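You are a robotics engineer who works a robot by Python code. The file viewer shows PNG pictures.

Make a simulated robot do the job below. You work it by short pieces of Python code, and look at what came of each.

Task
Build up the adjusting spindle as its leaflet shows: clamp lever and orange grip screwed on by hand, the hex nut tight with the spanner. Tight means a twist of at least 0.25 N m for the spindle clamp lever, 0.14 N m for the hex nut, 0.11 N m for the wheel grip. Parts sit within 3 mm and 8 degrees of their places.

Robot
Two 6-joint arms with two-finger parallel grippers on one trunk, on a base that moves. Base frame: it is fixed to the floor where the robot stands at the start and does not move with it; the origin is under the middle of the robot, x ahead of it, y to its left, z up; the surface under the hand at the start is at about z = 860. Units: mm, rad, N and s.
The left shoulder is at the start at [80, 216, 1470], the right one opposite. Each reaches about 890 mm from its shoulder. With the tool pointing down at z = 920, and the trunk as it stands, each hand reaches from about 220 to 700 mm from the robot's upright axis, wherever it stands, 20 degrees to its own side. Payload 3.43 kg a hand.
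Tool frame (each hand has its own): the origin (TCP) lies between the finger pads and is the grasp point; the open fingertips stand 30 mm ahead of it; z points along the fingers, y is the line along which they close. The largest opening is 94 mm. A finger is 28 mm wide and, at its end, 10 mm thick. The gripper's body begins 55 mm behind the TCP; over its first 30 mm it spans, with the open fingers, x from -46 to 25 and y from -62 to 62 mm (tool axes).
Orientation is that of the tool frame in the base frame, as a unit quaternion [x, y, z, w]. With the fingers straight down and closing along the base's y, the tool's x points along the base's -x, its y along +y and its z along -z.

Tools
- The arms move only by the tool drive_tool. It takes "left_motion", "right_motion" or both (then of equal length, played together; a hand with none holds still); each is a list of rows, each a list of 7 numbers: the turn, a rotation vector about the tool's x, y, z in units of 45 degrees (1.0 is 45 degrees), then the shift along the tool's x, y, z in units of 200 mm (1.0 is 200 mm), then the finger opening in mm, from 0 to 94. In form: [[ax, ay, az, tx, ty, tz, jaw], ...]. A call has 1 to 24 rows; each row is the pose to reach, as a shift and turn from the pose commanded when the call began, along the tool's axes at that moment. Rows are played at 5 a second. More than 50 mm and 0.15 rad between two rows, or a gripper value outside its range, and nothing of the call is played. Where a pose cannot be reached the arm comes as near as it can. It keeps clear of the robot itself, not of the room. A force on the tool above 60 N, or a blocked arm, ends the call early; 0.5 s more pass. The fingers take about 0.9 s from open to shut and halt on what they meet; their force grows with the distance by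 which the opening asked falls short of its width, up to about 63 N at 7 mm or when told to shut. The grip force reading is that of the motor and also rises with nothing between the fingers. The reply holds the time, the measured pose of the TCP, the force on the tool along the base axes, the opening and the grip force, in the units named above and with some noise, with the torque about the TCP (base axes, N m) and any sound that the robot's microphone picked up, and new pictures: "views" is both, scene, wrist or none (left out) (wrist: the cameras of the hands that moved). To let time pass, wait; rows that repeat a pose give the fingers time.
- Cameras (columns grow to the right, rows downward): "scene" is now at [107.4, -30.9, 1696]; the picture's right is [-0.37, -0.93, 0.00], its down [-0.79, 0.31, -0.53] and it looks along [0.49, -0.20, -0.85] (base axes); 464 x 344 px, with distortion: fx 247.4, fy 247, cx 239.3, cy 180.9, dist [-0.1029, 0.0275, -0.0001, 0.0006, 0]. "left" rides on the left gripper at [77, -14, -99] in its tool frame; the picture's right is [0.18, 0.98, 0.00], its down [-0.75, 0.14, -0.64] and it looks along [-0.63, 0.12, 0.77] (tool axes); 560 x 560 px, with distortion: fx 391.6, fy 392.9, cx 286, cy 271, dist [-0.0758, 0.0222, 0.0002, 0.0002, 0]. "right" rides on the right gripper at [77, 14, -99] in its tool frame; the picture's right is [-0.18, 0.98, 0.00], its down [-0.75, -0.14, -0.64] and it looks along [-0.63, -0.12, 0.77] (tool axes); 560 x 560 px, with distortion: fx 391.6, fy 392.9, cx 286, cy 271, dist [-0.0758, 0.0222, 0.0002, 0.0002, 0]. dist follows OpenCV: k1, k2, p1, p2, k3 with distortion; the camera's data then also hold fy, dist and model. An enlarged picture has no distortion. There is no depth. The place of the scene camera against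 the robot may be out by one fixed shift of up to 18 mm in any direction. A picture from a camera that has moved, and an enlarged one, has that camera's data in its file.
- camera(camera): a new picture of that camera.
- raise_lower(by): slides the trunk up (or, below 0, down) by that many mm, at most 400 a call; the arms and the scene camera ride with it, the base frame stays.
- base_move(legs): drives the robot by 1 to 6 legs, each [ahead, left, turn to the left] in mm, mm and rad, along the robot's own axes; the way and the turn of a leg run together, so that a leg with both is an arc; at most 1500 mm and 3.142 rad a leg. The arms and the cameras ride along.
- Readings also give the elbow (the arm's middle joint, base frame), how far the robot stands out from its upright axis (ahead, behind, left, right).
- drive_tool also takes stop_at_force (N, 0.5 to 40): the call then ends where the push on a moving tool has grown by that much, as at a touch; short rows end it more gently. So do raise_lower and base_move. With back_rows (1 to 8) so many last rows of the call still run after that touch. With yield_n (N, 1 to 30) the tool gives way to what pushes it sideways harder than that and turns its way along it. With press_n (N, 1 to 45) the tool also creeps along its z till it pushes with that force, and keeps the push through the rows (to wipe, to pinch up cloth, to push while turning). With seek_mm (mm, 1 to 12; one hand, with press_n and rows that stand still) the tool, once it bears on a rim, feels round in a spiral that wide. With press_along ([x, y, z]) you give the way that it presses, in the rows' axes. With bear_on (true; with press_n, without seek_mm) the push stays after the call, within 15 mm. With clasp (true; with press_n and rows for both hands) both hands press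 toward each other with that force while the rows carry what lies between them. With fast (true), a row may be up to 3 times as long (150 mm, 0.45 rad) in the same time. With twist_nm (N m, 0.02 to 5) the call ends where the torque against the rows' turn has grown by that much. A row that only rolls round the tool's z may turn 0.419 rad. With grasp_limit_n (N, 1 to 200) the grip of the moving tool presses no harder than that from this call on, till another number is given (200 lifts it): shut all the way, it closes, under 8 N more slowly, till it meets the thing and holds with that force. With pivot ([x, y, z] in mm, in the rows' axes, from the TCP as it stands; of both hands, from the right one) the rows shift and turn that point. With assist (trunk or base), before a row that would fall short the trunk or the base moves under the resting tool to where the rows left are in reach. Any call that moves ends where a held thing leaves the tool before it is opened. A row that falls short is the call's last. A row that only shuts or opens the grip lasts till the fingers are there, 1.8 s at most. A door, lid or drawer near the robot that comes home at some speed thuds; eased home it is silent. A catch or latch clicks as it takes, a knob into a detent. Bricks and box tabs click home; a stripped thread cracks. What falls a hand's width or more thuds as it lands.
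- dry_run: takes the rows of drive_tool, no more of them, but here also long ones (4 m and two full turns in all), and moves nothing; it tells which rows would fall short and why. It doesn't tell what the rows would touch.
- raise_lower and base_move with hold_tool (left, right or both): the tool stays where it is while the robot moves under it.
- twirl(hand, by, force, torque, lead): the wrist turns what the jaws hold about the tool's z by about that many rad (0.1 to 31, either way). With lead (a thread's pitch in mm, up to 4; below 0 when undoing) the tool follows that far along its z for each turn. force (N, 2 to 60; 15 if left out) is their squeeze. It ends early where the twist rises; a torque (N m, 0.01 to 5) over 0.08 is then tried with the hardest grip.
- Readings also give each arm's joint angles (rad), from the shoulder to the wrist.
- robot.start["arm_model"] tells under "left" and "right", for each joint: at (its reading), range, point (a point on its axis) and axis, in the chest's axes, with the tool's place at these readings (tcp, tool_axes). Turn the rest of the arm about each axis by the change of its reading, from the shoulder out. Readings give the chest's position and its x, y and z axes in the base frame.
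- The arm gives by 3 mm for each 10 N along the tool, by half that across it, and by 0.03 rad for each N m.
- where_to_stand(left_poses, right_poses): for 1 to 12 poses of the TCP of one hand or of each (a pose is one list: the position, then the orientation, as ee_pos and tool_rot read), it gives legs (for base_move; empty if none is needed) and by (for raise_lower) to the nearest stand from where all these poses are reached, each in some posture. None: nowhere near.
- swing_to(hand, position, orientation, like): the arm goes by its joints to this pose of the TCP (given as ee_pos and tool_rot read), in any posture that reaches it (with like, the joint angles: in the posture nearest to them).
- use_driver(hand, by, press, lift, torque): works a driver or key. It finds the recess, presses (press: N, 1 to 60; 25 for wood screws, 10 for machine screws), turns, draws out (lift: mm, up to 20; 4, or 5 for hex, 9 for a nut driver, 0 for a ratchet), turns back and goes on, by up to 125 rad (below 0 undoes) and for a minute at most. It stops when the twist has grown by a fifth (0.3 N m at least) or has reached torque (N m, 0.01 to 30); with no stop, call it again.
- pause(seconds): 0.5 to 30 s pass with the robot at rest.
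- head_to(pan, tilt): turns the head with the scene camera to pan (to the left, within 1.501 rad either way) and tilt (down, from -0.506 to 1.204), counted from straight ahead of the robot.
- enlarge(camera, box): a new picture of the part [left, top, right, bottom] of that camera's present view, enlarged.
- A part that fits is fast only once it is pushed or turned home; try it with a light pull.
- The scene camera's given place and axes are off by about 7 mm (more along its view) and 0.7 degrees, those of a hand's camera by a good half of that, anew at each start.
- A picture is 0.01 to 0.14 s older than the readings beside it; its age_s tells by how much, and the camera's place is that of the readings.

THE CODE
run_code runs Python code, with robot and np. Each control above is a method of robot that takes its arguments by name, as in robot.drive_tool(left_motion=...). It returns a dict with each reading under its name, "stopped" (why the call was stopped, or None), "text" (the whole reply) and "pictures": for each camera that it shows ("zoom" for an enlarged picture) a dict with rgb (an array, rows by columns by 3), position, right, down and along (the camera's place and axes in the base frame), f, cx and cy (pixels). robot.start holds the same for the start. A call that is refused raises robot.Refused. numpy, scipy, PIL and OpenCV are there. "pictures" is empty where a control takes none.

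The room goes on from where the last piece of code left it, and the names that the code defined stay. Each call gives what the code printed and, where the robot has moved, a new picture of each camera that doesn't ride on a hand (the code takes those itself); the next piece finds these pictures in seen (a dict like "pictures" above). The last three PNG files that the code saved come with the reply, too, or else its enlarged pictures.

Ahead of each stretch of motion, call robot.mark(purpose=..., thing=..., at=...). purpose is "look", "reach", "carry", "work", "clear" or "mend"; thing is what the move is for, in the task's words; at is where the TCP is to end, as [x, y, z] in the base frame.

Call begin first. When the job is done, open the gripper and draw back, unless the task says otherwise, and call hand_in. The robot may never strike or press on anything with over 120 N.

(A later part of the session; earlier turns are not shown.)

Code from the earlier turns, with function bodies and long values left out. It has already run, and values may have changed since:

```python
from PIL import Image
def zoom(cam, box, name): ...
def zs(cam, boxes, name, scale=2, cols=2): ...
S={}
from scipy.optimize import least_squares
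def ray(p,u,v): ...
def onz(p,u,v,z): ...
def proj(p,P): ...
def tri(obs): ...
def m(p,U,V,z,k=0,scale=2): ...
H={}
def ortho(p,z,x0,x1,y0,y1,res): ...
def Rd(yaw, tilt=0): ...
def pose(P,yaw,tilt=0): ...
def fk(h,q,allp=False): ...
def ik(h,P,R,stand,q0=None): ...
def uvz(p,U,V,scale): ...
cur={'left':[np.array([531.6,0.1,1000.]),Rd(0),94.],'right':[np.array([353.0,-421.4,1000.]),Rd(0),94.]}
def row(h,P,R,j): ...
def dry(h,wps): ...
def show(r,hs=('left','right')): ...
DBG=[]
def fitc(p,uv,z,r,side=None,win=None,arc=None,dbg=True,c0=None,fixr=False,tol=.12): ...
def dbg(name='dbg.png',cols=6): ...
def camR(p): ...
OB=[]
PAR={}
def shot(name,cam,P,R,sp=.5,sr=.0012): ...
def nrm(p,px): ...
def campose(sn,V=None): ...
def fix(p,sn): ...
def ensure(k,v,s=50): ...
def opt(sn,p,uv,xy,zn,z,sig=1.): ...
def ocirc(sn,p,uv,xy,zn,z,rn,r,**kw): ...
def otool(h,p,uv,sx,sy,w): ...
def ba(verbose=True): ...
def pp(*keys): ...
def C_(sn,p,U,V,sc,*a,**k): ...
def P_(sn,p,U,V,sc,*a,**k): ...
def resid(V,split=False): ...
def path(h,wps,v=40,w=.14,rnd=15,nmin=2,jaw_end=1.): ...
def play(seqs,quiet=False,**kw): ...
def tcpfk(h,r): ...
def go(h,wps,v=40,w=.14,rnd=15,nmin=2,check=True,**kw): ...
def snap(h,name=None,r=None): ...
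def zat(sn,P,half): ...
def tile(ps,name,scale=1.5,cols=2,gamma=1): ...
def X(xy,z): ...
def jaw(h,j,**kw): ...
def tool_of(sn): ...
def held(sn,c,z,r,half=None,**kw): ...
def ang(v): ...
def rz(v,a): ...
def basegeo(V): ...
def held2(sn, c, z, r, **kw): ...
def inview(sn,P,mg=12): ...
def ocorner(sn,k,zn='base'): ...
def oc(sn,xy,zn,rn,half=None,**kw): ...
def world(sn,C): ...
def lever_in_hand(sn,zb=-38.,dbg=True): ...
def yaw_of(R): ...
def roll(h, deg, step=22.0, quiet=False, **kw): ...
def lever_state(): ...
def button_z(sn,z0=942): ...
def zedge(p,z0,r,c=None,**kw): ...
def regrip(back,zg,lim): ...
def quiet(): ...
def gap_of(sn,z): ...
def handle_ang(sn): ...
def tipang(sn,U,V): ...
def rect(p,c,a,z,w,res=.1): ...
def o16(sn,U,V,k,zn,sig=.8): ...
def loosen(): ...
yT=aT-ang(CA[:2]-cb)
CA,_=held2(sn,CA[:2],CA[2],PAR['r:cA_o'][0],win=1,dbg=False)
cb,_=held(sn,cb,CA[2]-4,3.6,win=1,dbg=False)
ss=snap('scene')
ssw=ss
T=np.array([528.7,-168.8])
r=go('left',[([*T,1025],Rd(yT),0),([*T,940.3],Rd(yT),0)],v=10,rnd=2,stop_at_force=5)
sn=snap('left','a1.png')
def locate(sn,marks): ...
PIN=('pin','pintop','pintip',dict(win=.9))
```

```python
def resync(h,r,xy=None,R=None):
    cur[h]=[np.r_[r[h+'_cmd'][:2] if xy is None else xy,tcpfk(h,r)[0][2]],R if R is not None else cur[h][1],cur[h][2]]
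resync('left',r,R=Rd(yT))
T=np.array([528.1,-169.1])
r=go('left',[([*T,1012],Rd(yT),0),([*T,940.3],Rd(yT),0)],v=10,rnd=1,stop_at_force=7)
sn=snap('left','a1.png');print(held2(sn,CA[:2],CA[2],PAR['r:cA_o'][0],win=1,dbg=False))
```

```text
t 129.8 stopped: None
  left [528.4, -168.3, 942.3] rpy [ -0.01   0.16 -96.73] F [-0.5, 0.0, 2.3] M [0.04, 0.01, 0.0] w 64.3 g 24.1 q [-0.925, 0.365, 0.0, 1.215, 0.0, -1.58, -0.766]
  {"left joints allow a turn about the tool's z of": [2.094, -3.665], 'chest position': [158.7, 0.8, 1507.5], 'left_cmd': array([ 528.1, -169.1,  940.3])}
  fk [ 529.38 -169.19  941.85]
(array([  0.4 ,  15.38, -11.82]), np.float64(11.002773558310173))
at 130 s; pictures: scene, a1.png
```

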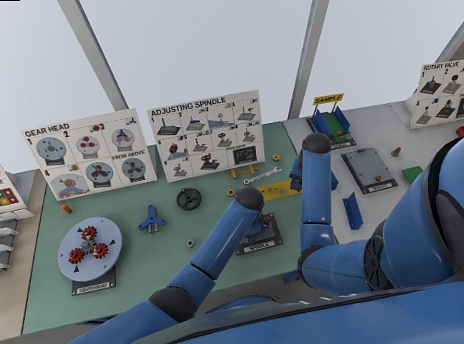

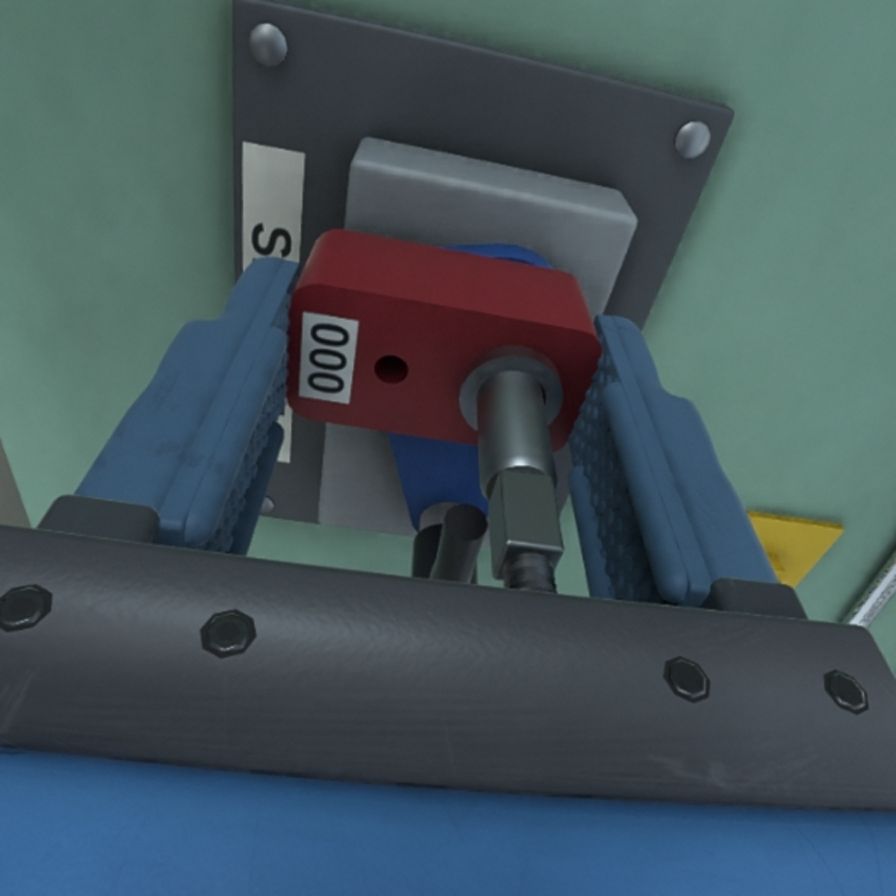

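```python
locate(sn,['lab1','lab4']);print('counter bottom',world(sn,CA-[0,0,32]))
SL=PAR['xy:sleeve'].copy();yS=-97.
robot.mark(purpose='clear',thing='red counter',at=[534,-120,975])
r=jaw('left',76)
robot.mark(purpose='reach',thing='grey sleeve',at=[*SL,896])
P0=cur['left'][0]
r=go('left',[(P0+[1,8,28],Rd(yS),76),(P0+[7,55,32],Rd(yS),76),([SL[0]-3,SL[1]-12,940],Rd(yS),42),([*SL,922],Rd(yS),40)],rnd=8,v=35)
sn=snap('left');oc(sn,'sleeve','sleeve','sleeve_o',win=2);oc(sn,'sleeve','sleeve','sleeve_i',win=2);loosen();ba(False);P,R=tool_of(sn);print(P,SL)
assert np.linalg.norm(P[:2]-SL)<3
r=go('left',[([*SL,895],Rd(yS),34)],v=16)
sn=snap('left');oc(sn,'sleeve','sleeve','sleeve_o',win=2);oc(sn,'sleeve','sleeve','sleeve_i',win=2);loosen();ba(False);zc=PAR['z:sleeve'][0]-tool_of(sn)[0][2]
r=jaw('left',0,grasp_limit_n=22)
sn=snap('left');CS,_=held2(sn,[0,0],zc,PAR['r:sleeve_o'][0],win=2);print(zc,CS)
T=PAR['xy:spin']-rz(CS[:2],yS)
robot.mark(purpose='carry',thing='grey sleeve',at=[*T,966])
P0=cur['left'][0]
r=go('left',[(P0+[-3,-20,85],Rd(yS),0),([T[0]+7,T[1]+50,1036],Rd(yS),0),([*T,1034],Rd(yS),0)],rnd=14,v=35)
sn=snap('left','a1.png');CS,_=held2(sn,CS[:2],CS[2],PAR['r:sleeve_o'][0],win=1);cbot,_=held(sn,CS[:2],CS[2]-20,PAR['r:sleeve_o'][0],win=1,arc=[(-45,45)],fixr=True);print(CS,cbot)
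locate(sn,['lab1','lab4',('ring','ring','ring_i',dict(win=2.5))]);print(world(sn,[*cbot,CS[2]-20]),PAR['xy:spin']);dbg()
```

```text
locate [-0.73  0.47  0.07  0.41  0.66  0.03] chi2 2.3 tcp [ 528.66 -168.72  941.92]
counter bottom [ 543.86 -170.87  898.18]
t 130.6 stopped: None
  left [528.4, -168.8, 940.9] rpy [ -0.01   0.16 -96.73] F [-0.3, -0.5, -0.8] M [0.01, -0.01, 0.01] w 76.3 g 0.0 q [-0.927, 0.365, 0.0, 1.211, 0.0, -1.576, -0.766]
  {'left_mean force': [-0.37, 0.45, 1.46], 'right_mean force': [0.18, -0.02, 0.12], "left joints allow a turn about the tool's z of": [2.094, -3.665], 'chest position': [159.2, 0.4, 1507.3], 'left_cmd': array([ 528.1, -169.1,  940.3])}
  fk [ 528.53 -169.66  940.58]
t 132.8 stopped: None
  left [570.6, 31.3, 923.1] rpy [ -0.01   0.16 -96.89] F [-0.7, -0.5, -0.3] M [0.01, -0.01, -0.02] w 48.1 g 0.0 q [-0.511, 0.066, 0.0, 1.557, -0.002, -1.627, -1.183]
  {"left joints allow a turn about the tool's z of": [1.745, -4.189], 'chest position': [159.2, 0.4, 1507.3], 'left_cmd': array([571.64,  29.53, 922.  ])}
  fk [570.02  30.65 921.67]
   sleeve seen [571.04  29.28] 10.97 model [571.64  29.53]
   sleeve seen [571.06  29.25] 7.38 model [571.64  29.53]
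chi2 97.7 nobs 160
[570.42  30.87 921.85] [571.64  29.53]
t 134.3 stopped: None
  left [570.3, 31.7, 894.1] rpy [ -0.17   0.15 -96.97] F [0.6, -0.8, 0.1] M [0.0, 0.01, 0.0] w 33.5 g 0.1 q [-0.51, 0.08, 0.0, 1.456, -0.002, -1.541, -1.185]
  {"left joints allow a turn about the tool's z of": [1.745, -4.189], 'chest position': [159.1, 0.6, 1507.3], 'left_cmd': array([571.64,  29.53, 895.  ])}
  fk [571.81  30.08 894.91]
   sleeve seen [571.72  29.03] 10.99 model [571.47  29.48]
   sleeve seen [571.73  29.02] 7.39 model [571.47  29.48]
chi2 98.5 nobs 162
t 135.8 stopped: None
  left [570.2, 31.6, 894.2] rpy [  0.24   0.1  -96.97] F [-0.4, -0.2, 1.7] M [0.01, 0.0, 0.01] w 20.9 g 18.2 q [-0.51, 0.077, 0.0, 1.461, -0.002, -1.536, -1.183]
  {'left_mean force': [-0.05, 0.5, 0.63], 'right_mean force': [0.0, 0.18, 0.2], "left joints allow a turn about the tool's z of": [1.745, -4.189], 'chest position': [159.1, 0.5, 1507.4], 'left_cmd': array([571.64,  29.53, 895.  ])}
  fk [572.21  29.86 895.34]
-14.86439543887252 [  0.83  -0.12 -15.  ]
t 138.3 stopped: None
  left [543.9, -170.7, 1033.9] rpy [  0.24   0.1  -96.89] F [0.3, 0.0, 0.1] M [0.0, 0.03, 0.0] w 20.9 g 18.4 q [-0.906, 0.403, 0.0, 1.445, -0.003, -1.848, -0.787]
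  {"left joints allow a turn about the tool's z of": [2.094, -3.665], 'chest position': [159.1, 0.8, 1507.3], 'left_cmd': array([ 543.73, -170.08, 1034.  ])}
  fk [ 543.21 -171.03 1033.73]
[  0.87  -0.11 -15.03] [ 0.91 -0.07]
   ring seen [ 716.98 -178.03] 7.37 model [ 716.71 -177.14]
  locate [-0.4   0.73  0.3   1.34  0.26  0.1 ] chi2 2.7 tcp [ 542.82 -170.31 1034.03]
[ 542.72 -171.1   999.  ] [ 543.51 -170.89]
at 138 s; pictures: scene, a1.png, dbg.png
```

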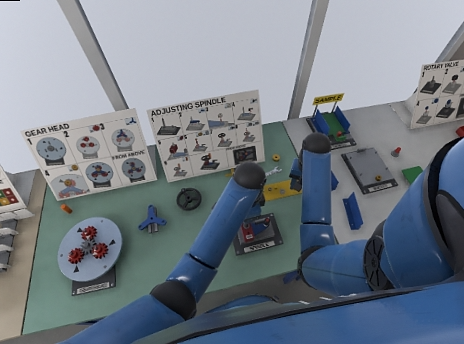

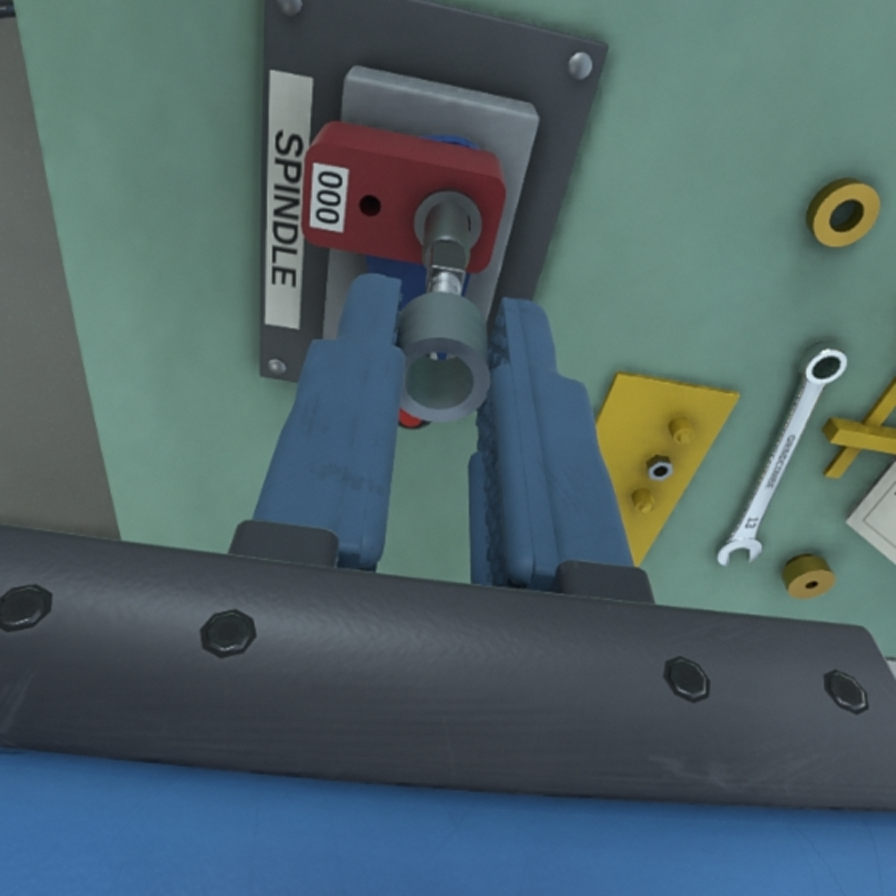

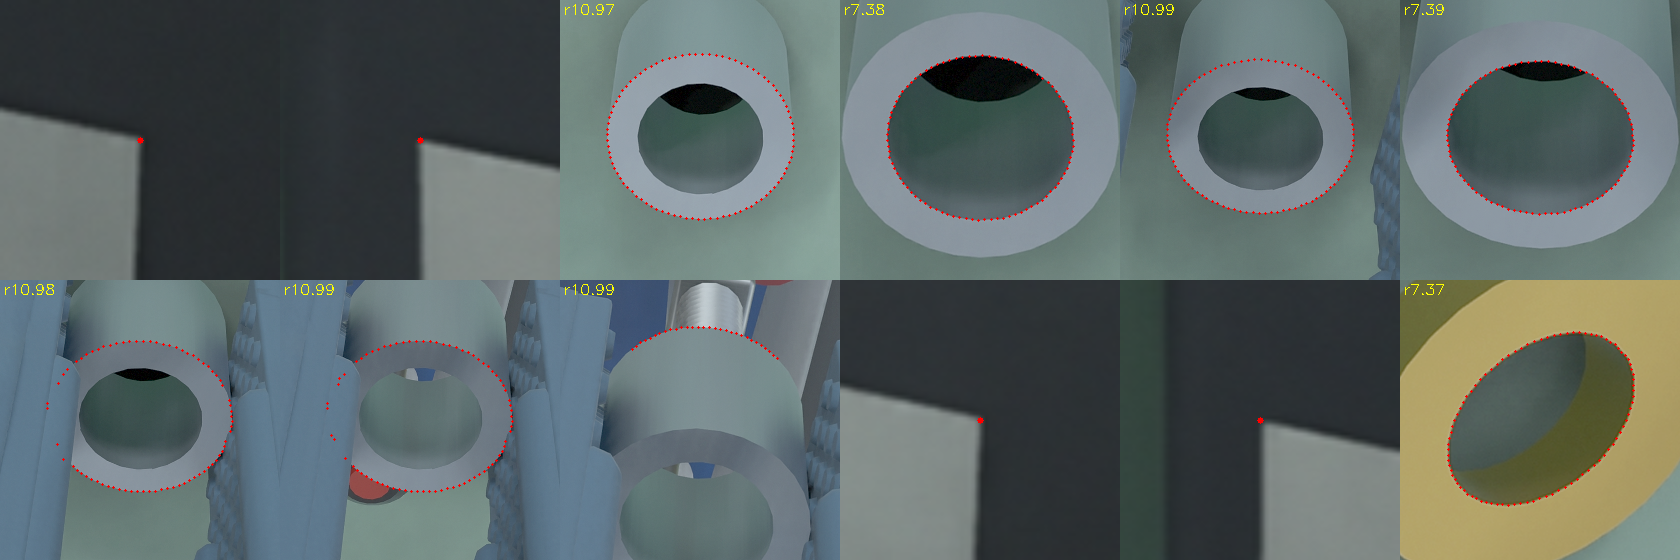

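```python
snsp=sn;H['sp3'],H['sp4']=zs('left',[[485,200,545,260],[435,312,490,367]],'a2.png',scale=1.5);H['sp5'],=zs('left',[[415,210,565-5,355]],'a3.png',scale=1.5)
T=np.array([543.45,-170.4])
r=go('left',[([*T,1025],Rd(yS),0),([*T,964],Rd(yS),0)],v=10,rnd=2,stop_at_force=7)
sn=snap('left','a1.png');print(held2(sn,CS[:2],CS[2],PAR['r:sleeve_o'][0],win=1,dbg=False))
```

```text
t 141.5 stopped: None
  left [543.5, -169.3, 966.0] rpy [  0.24   0.1  -96.97] F [-0.8, 0.2, 1.9] M [-0.04, 0.04, 0.01] w 20.9 g 17.9 q [-0.904, 0.393, 0.0, 1.246, -0.002, -1.639, -0.789]
  {"left joints allow a turn about the tool's z of": [2.094, -3.665], 'chest position': [159.2, 1.1, 1507.4], 'left_cmd': array([ 543.45, -170.4 ,  964.  ])}
  fk [ 544.21 -170.99  965.38]
(array([  0.73,  -0.15, -14.92]), np.float64(11.00559524658961))
at 142 s; pictures: scene, a2.png, a3.png, a1.png
```

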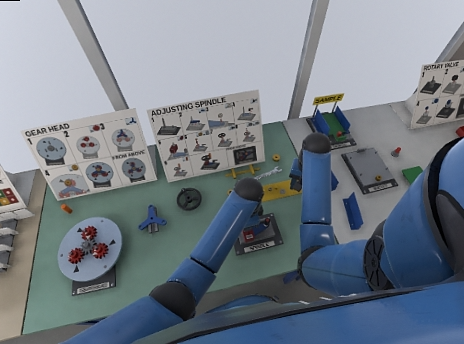

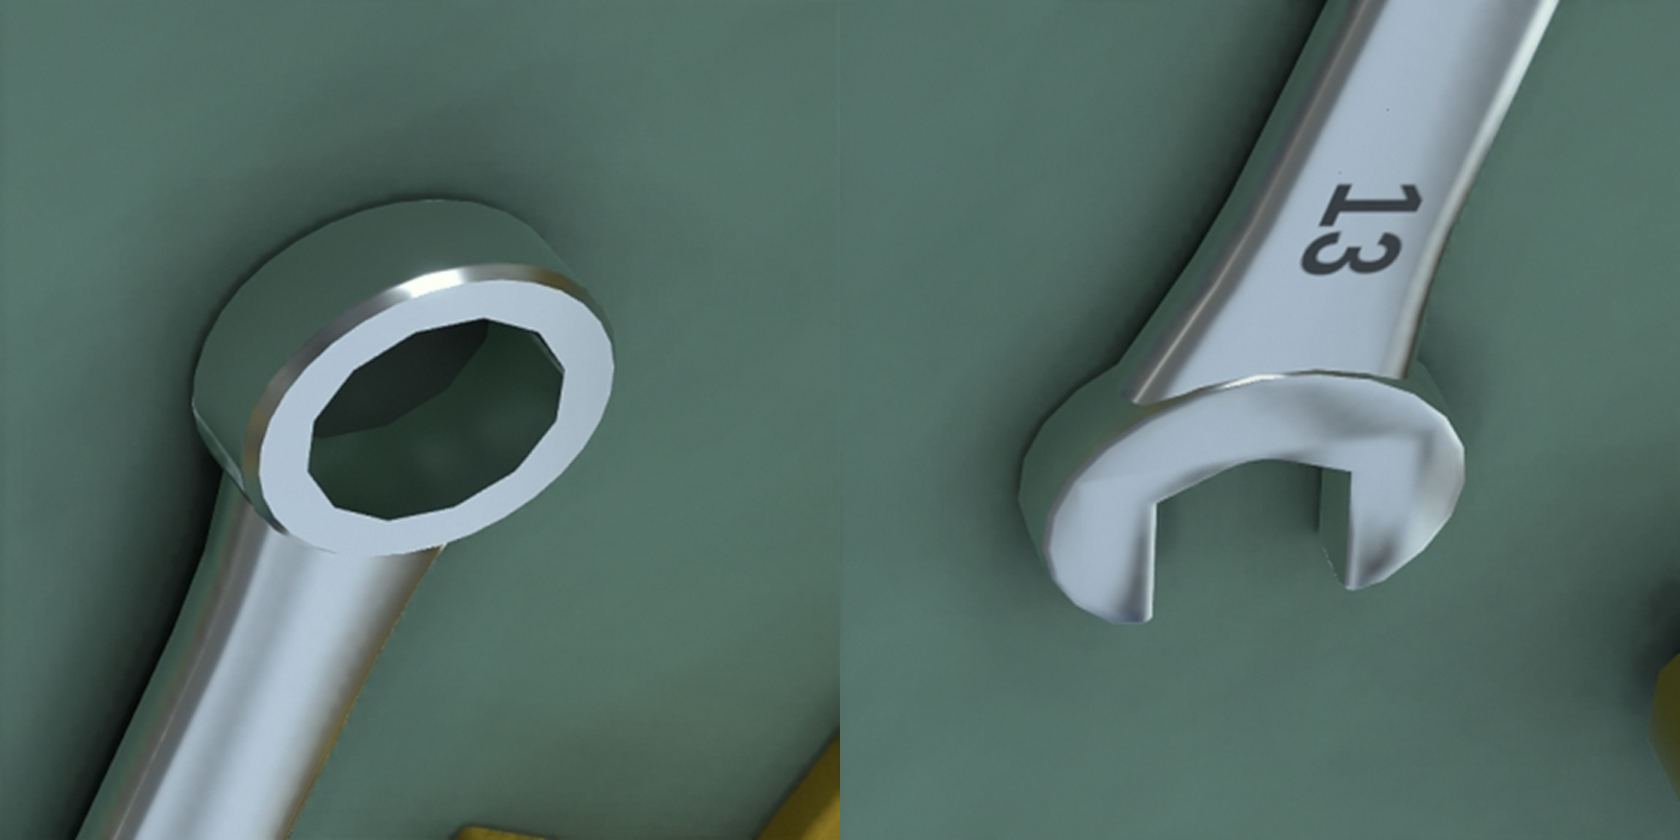

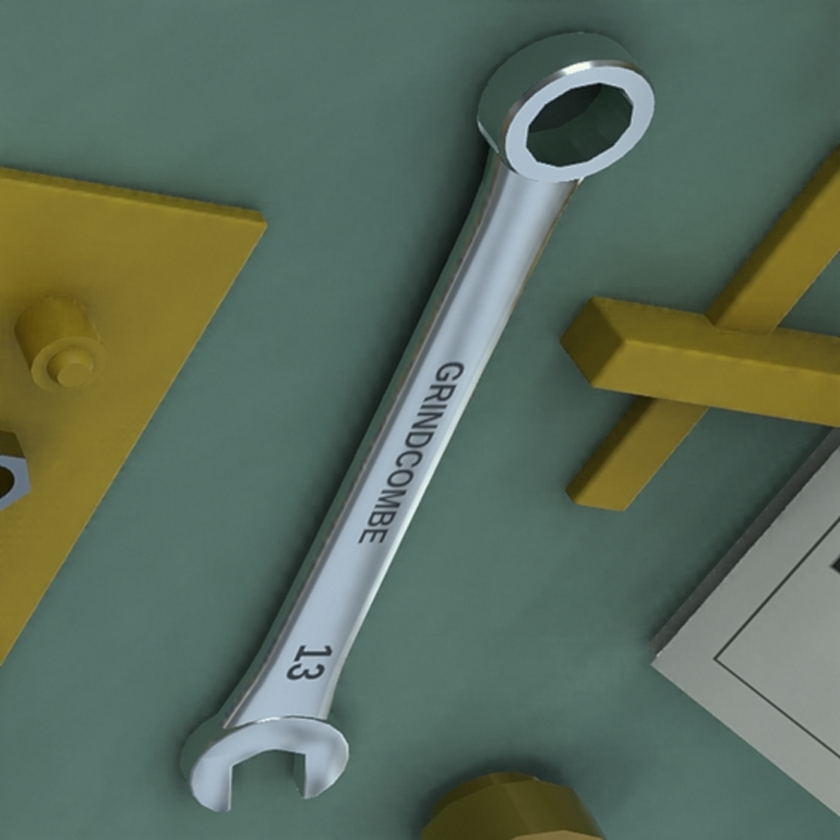

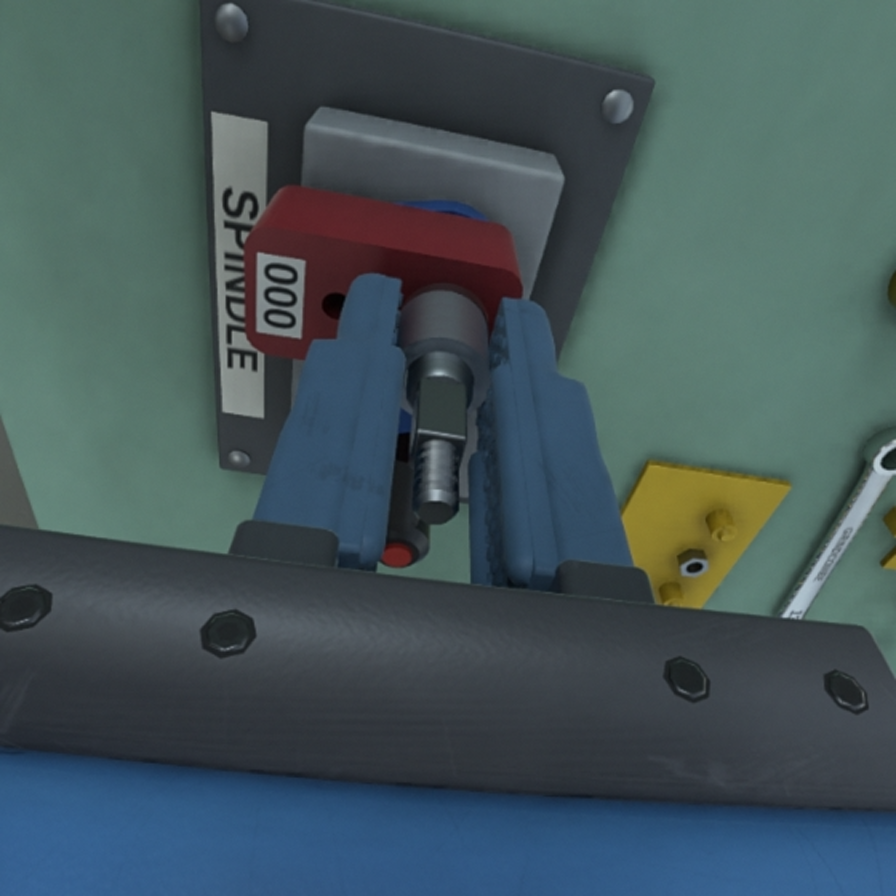

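```python
locate(sn,['lab1','lab4',('spin','spintop','tip',dict(win=.9))]);print('sleeve bottom',world(sn,CS-[0,0,20]))
robot.mark(purpose='clear',thing='grey sleeve',at=[700,40,985])
r=jaw('left',34)
RG=PAR['xy:ring'].copy();yR=-40.
P0=cur['left'][0]
sl=path('left',[(P0+[0,3,26],Rd(yS),34),(P0+[6,48,30],Rd(yS),34),([700,40,985],Rd(13),40)],rnd=7,v=35)
sr=path('right',[([RG[0]-15,RG[1]-35,955],Rd(yR),44),([*RG,918],Rd(yR),44)],v=28,rnd=12)
sr=[tuple(cur['right'])]*(24-len(sr))+sr;print(len(sl),len(sr))
print(robot.dry_run(right_motion=[row('right',*q) for q in sr],left_motion=[row('left',*q) for q in (sl+[sl[-1]]*24)[:24]])['text'])
robot.mark(purpose='reach',thing='brass ring',at=[*RG,891])
r=play({'left':sl,'right':sr})
sn=snap('right','a1.png');oc(sn,'ring','ring','ring_o',win=2);oc(sn,'ring','ring','ring_i',win=2);loosen();ba(False);print(tool_of(sn)[0],PAR['xy:ring'])
snl=snap('left','a2.png');dbg()
```

```text
spin seen [ 544.14 -171.17] 2.98 model [ 543.51 -170.89]
  locate [-0.66  0.56  0.23  1.16  0.54 -0.36] chi2 2.8 tcp [ 543.56 -170.43  965.61]
sleeve bottom [ 543.38 -171.21  930.58]
t 142.1 stopped: None
  left [544.0, -170.0, 963.9] rpy [  0.24   0.1  -96.97] F [0.1, 0.3, -0.2] M [-0.01, 0.0, 0.05] w 33.7 g 0.0 q [-0.906, 0.389, 0.0, 1.248, -0.002, -1.635, -0.789]
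  {'left_mean force': [0.19, 0.74, 0.99], 'right_mean force': [-0.22, 0.04, -0.03], "left joints allow a turn about the tool's z of": [2.094, -3.665], 'chest position': [159.2, -0.3, 1507.0], 'left_cmd': array([ 543.45, -170.4 ,  964.  ])}
  fk [ 542.88 -170.89  964.05]
18 24
every row is in reach
t 148.1 stopped: None
  left [698.1, 41.0, 983.6] rpy [ 0.14  0.22 12.63] F [-0.2, 0.6, 0.1] M [-0.01, 0.01, -0.01] w 39.8 g 0.0 q [-0.365, 0.396, 0.0, 1.302, 0.0, -1.702, 0.586]
  right [715.5, -178.0, 918.8] rpy [  0.     0.   -39.77] F [0.0, -0.1, -0.2] M [0.01, 0.05, -0.01] w 43.5 g 0.0 q [-0.077, 0.367, 0.0, 1.14, 0.0, -1.506, 0.773]
  {"left joints allow a turn about the tool's z of": [3.491, -2.269], "right joints allow a turn about the tool's z of": [2.094, -3.665], 'chest position': [159.1, -0.2, 1507.0], 'left_cmd': array([700.,  40., 985.]), 'right_cmd': array([ 716.71, -177.14,  918.  ])}
  fk [699.43  39.92 984.77]
  fk [ 717.32 -178.43  919.14]
   ring seen [ 718.26 -177.61] 14.02 model [ 716.71 -177.14]
   ring seen [ 718.28 -177.6 ] 7.4 model [ 716.71 -177.14]
chi2 104.5 nobs 164
[ 716.24 -178.18  918.75] [ 716.99 -177.17]
at 148 s; pictures: scene, a1.png, a2.png, dbg.png
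```

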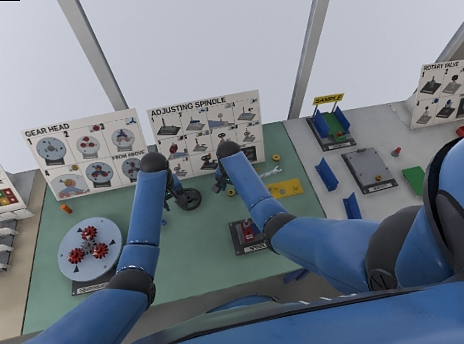

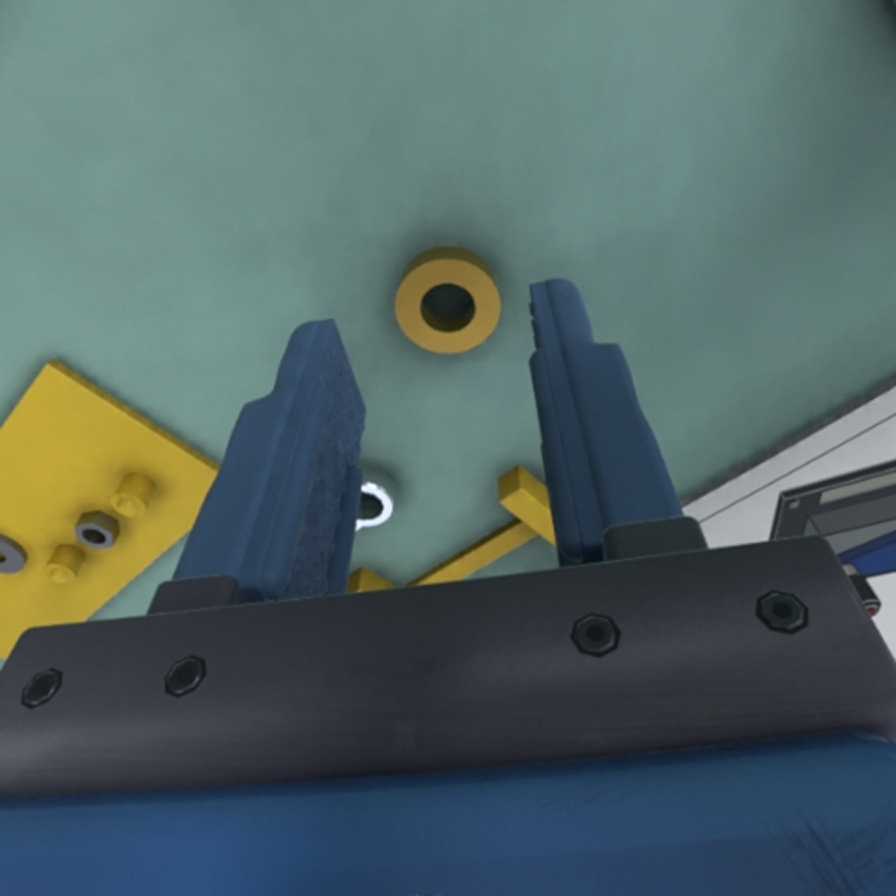

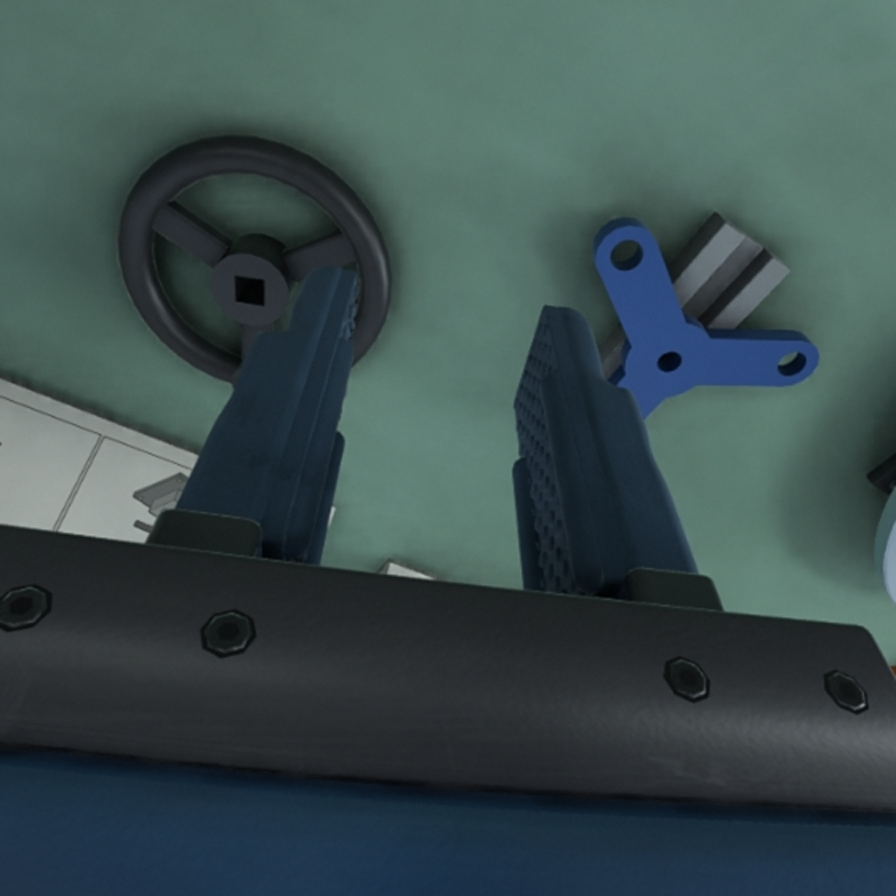

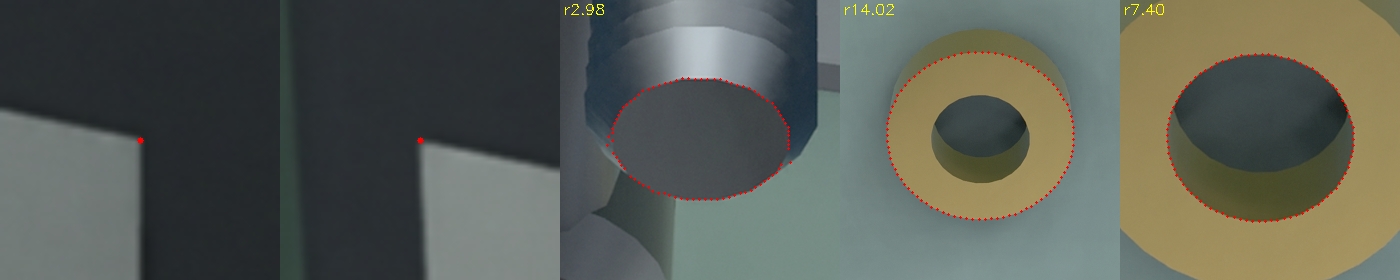

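```python
H['wz2']=zat(snl,[750,-19,878],22)
RG=PAR['xy:ring'].copy()
r=go('right',[([*(RG+[.2,.3]),890.5],Rd(yR),40)],v=14)
sn=snap('right');oc(sn,'ring','ring','ring_o',win=2);oc(sn,'ring','ring','ring_i',win=2);loosen();ba(False);zc=PAR['z:ring'][0]-tool_of(sn)[0][2]
r=jaw('right',0,grasp_limit_n=20)
sn=snap('right');CR,_=held2(sn,[0,0],zc,PAR['r:ring_o'][0],win=2);print(zc,CR)
T=PAR['xy:spin']-rz(CR[:2],yR)
robot.mark(purpose='carry',thing='brass ring',at=[*T,982])
P0=cur['right'][0]
r=go('right',[(P0+[-20,0,75],Rd(yR),0),([T[0]+55,T[1],1031],Rd(yR),0),([*T,1029],Rd(yR),0)],rnd=14,v=35)
sn=snap('right','a1.png');CR,_=held2(sn,CR[:2],CR[2],PAR['r:ring_o'][0],win=1);print(CR,held2(sn,CR[:2],CR[2],PAR['r:ring_i'][0],win=1))
locate(sn,['lab1','lab2','lab3','lab4']);print(world(sn,CR-[0,0,8]),PAR['xy:spin']);dbg()
```

```text
t 149.3 stopped: None
  right [716.3, -178.1, 890.2] rpy [ -0.15   0.07 -39.62] F [0.5, -1.1, -0.5] M [-0.01, 0.01, 0.03] w 40.7 g 0.1 q [-0.079, 0.389, 0.0, 1.018, 0.0, -1.408, 0.773]
  {"right joints allow a turn about the tool's z of": [2.094, -3.665], 'chest position': [159.1, -0.1, 1507.0], 'right_cmd': array([ 717.19, -176.87,  890.5 ])}
  fk [ 716.67 -177.52  891.71]
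   ring seen [ 717.01 -177.11] 13.97 model [ 716.99 -177.17]
   ring seen [ 717.01 -177.09] 7.36 model [ 716.99 -177.17]
chi2 104.7 nobs 166
t 150.9 stopped: None
  right [716.3, -177.9, 890.6] rpy [ -0.15   0.07 -39.62] F [0.0, -0.3, 1.4] M [-0.02, 0.04, -0.01] w 26.4 g 16.8 q [-0.079, 0.391, 0.0, 1.016, 0.0, -1.41, 0.773]
  {'left_mean force': [0.03, -0.13, -0.06], 'right_mean force': [0.03, -0.41, 0.13], "right joints allow a turn about the tool's z of": [2.094, -3.665], 'chest position': [158.9, -0.1, 1507.0], 'right_cmd': array([ 717.19, -176.87,  890.5 ])}
  fk [ 716.9  -177.5   892.06]
-23.966703474314045 [  0.01  -0.05 -24.68]
t 153.1 stopped: None
  right [541.2, -172.2, 1030.5] rpy [  0.15  -0.07 -39.73] F [-0.2, -0.2, 0.6] M [-0.02, 0.01, -0.01] w 26.4 g 16.5 q [-0.141, -0.106, 0.0, 2.089, 0.0, -1.979, 0.836]
  {"right joints allow a turn about the tool's z of": [2.094, -3.84], 'chest position': [159.1, -0.1, 1507.0], 'right_cmd': array([ 543.55, -170.82, 1029.  ])}
  fk [ 541.41 -172.68 1030.32]
[  0.14  -0.08 -24.87] (array([ -0.23,   0.02, -24.3 ]), np.float64(7.4157493830467365))
  locate [-0.08  0.03  0.    0.06  0.17 -0.08] chi2 0.1 tcp [ 541.32 -172.65 1030.32]
[ 541.51 -172.78  997.45] [ 543.52 -170.87]
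at 153 s; pictures: scene, a1.png, dbg.png
```

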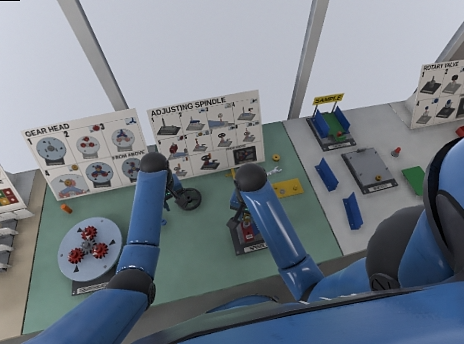

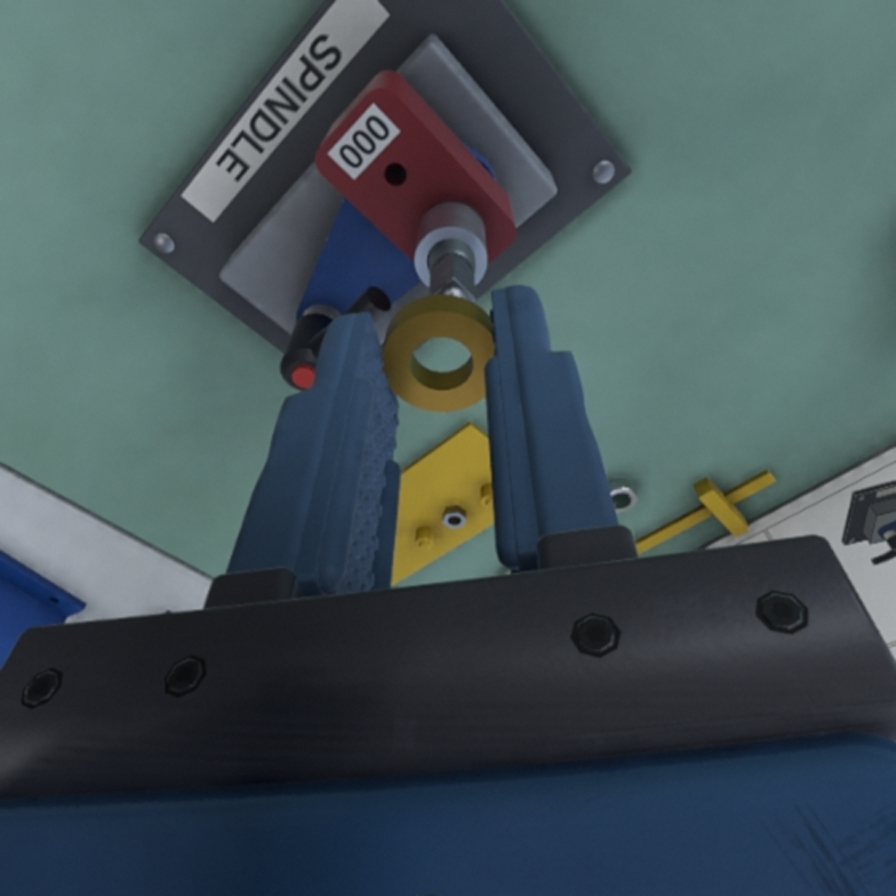

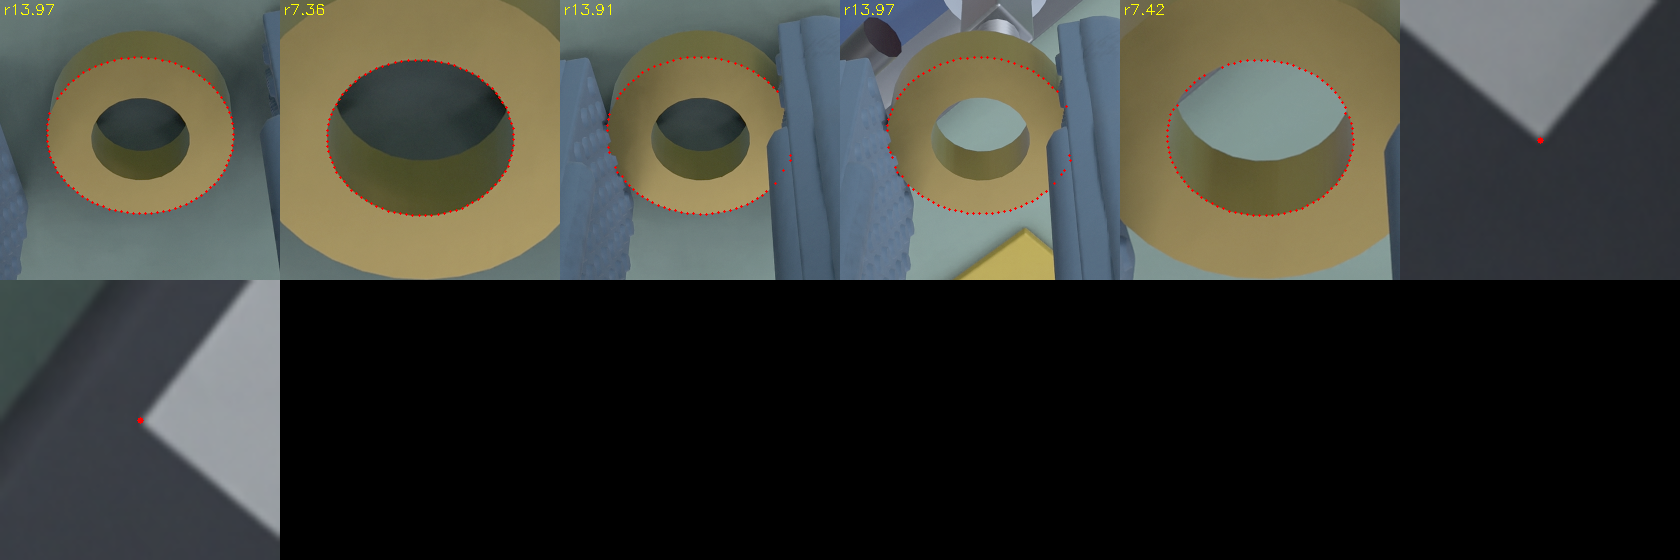

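```python
CR=np.array([0.,-.03,-24.6])
T=cur['right'][0][:2]+[1.7,1.8]
r=go('right',[([*T,1024],Rd(yR),0),([*T,1010],Rd(yR),0)],v=8,rnd=1,stop_at_force=5)
sn=snap('right');TIP=('spin','spintop','tip',dict(win=.9));locate(sn,['lab1','lab2','lab3',TIP]);e=PAR['xy:spin']-world(sn,CR-[0,0,8])[:2];print('err',e);dbg()
if not r['stopped'] and np.linalg.norm(e)<1.5:
    T=T+e
    r=go('right',[([*T,1008.5],Rd(yR),0),([*T,981],Rd(yR),0)],v=8,rnd=.5,stop_at_force=6)
    sn=snap('right','a1.png');print(held2(sn,CR[:2],CR[2],PAR['r:ring_o'][0],win=1,dbg=False))
```

```text
t 154.5 stopped: None
  right [543.2, -170.5, 1010.4] rpy [  0.11   0.04 -39.73] F [0.8, -0.5, 0.0] M [-0.02, -0.02, 0.0] w 26.4 g 17.0 q [-0.145, -0.112, 0.0, 2.032, 0.0, -1.918, 0.84]
  {"right joints allow a turn about the tool's z of": [2.094, -3.84], 'chest position': [159.0, -0.1, 1507.0], 'right_cmd': array([ 545.25, -169.02, 1010.  ])}
  fk [ 543.88 -171.09 1010.89]
   spin seen [ 543.38 -170.67] 2.99 model [ 543.52 -170.87]
  locate [-0.06  0.1   0.56  0.35  2.17 -0.99] chi2 2.7 tcp [ 543.82 -170.99 1011.46]
err [-0.29  0.13]
t 156.2 stopped: None
  right [543.9, -169.3, 980.9] rpy [ -0.04   0.11 -39.88] F [-0.3, -0.8, 0.2] M [0.02, 0.02, 0.0] w 26.4 g 16.6 q [-0.147, -0.127, 0.0, 1.955, 0.0, -1.827, 0.843]
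  {"right joints allow a turn about the tool's z of": [2.094, -3.84], 'chest position': [159.0, -0.1, 1507.1], 'right_cmd': array([ 544.96, -168.89,  981.  ])}
  fk [ 543.6  -170.51  982.1 ]
(array([  0.21,  -0.11, -25.  ]), np.float64(13.950909615684001))
at 156 s; pictures: scene, dbg.png, a1.png
```

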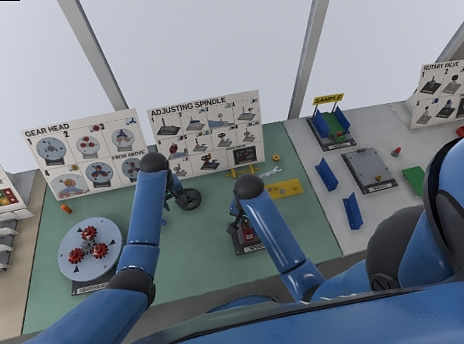

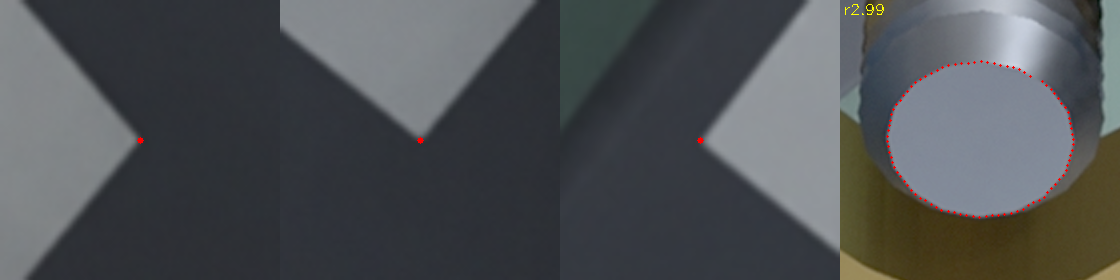

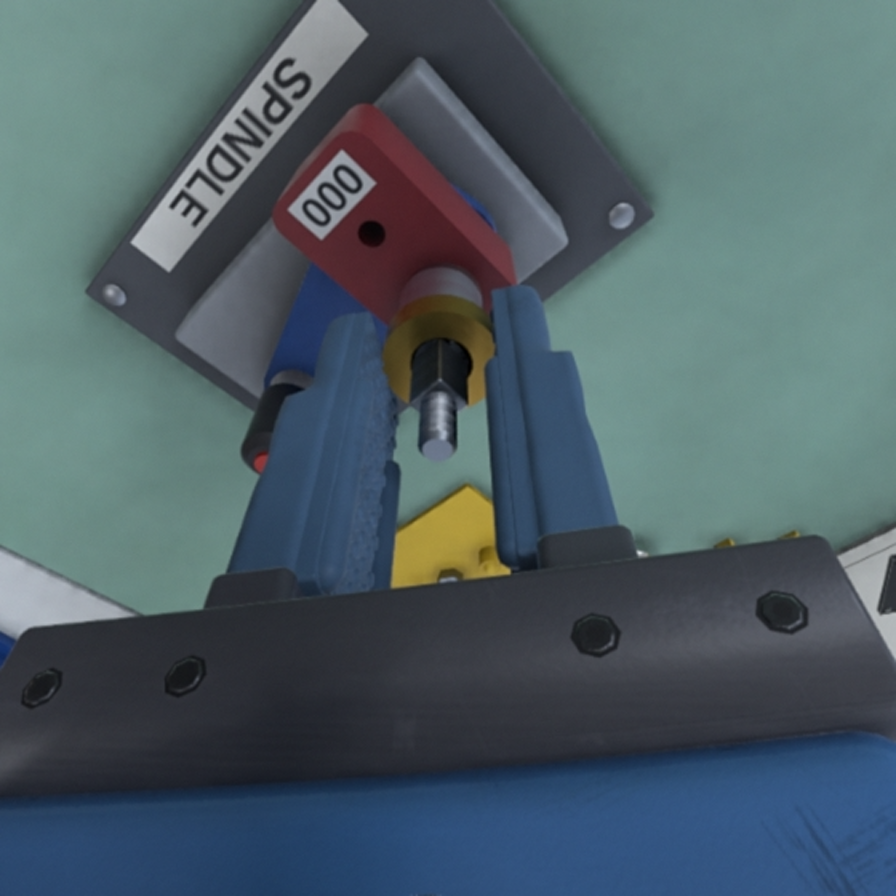

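```python
locate(sn,['lab1','lab2','lab3',TIP]);print('ring top',world(sn,CR));H['sq']=zat(sn,X('spin',970),18);snsq=sn
cur['right'][0]=cur['right'][0]+[-1.1,-1.5,.6]
WA=PAR['xy:washer'].copy();pp('peg')
robot.mark(purpose='clear',thing='brass ring',at=[*WA,1005])
r=jaw('right',40)
P0=cur['right'][0]
r=go('right',[([*P0[:2],1029],Rd(yR),40),([P0[0]+20,P0[1]-40,1030],Rd(yR+10),40),([*WA,1005],Rd(15),34)],rnd=6,v=35)
DBG.clear()
C_('l1',H['l1a'],408,470,1.5,'hub','hubtop',878,'hub',13,win=1.2,arc=[(60,300)])
ocirc(snl,H['wz2'],None,'hub','hubtop',0,'hub',0,win=2,arc=[(60,300)])
ocirc('l1',H['l1a'],None,'hub','table',0,'hub',0,win=1.5,arc=[(-35,25)])
P_('l1',H['l1a'],439,767,1.5,'wstud','wstud',884,sig=1.5);P_(ssw,S['wheel2'],590,370,3,'wstud','wstud',884,sig=.7)
C_('l1',H['l1a'],442,738,1.5,'wstud','wboss',875,'wboss',8,arc=[(100,260)])
C_(ssw,S['wheel2'],686,522,3,'hub','hubtop',0,'hub',0)
for n,a,b in zip('abcd',[(364,438),(445,435),(452,508),(372,511)],[(677,549),(655,515),(696,494),(718,527)]): pass
loosen();ba(False);pp('hub','wstud','wboss')
HB=PAR['xy:hub'];aw=ang(PAR['xy:wstud']-HB);print(aw,np.linalg.norm(PAR['xy:wstud']-HB))
Image.fromarray(np.hstack([rect(fix(H['l1a'],'l1'),HB,aw,PAR['z:hubtop'][0],16,.04),rect(fix(H['wz2'],snl),HB,aw,PAR['z:hubtop'][0],16,.04)])).save('a1.png')
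Image.fromarray(np.hstack([rect(fix(H['l1a'],'l1'),HB,aw,869,48),rect(fix(H['l0z3'],'l0'),HB,aw,869,48)])).save('a2.png');dbg()
```

```text
spin seen [ 543.4  -170.66] 2.78 model [ 543.52 -170.87]
  locate [-0.26  0.27  0.7  -4.66 -1.26 -0.21] chi2 30.8 tcp [ 543.34 -170.24  982.79]
ring top [ 543.39 -170.38  958.19]
xy:peg1 [ 670.68 -353.78] +- [0.33 0.27]
xy:peg2 [ 677.43 -299.42] +- [0.35 0.32]
z:pegtop [876.72] +- [0.58]
t 156.9 stopped: None
  right [544.2, -169.3, 980.6] rpy [ -0.04   0.11 -39.73] F [-0.1, 0.2, -0.3] M [-0.03, 0.0, -0.03] w 40.6 g 0.1 q [-0.147, -0.126, 0.0, 1.953, 0.0, -1.826, 0.841]
  {'left_mean force': [-0.24, 0.2, 0.21], 'right_mean force': [0.03, 0.14, 0.07], "right joints allow a turn about the tool's z of": [2.094, -3.84], 'chest position': [159.1, -0.1, 1507.0], 'right_cmd': array([ 543.86, -170.39,  981.6 ])}
  fk [ 544.01 -170.45  981.77]
t 159.5 stopped: None
  right [648.1, -371.5, 1005.2] rpy [ 0.21 -0.14 15.4 ] F [-0.2, -0.3, -0.5] M [0.01, 0.01, -0.01] w 34.5 g 0.1 q [0.368, 0.237, 0.0, 1.595, 0.005, -1.834, -0.634]
  {"right joints allow a turn about the tool's z of": [3.491, -2.269], 'chest position': [159.1, -0.1, 1507.0], 'right_cmd': array([ 647.09, -371.5 , 1005.  ])}
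  fk [ 647.73 -371.72 1004.  ]
chi2 105.3 nobs 173
r:hub [13.98] +- [0.07]
r:wboss [8.97] +- [0.35]
xy:hub [750.5  -13.72] +- [0.37 0.28]
xy:wstud [793.21  -3.84] +- [5.43 0.39]
z:hubtop [877.96] +- [0.57]
z:wboss [874.84] +- [7.88]
z:wstud [881.77] +- [7.91]
13.023213114929641 43.840313911801466
at 159 s; pictures: scene, a1.png, a2.png, dbg.png
```

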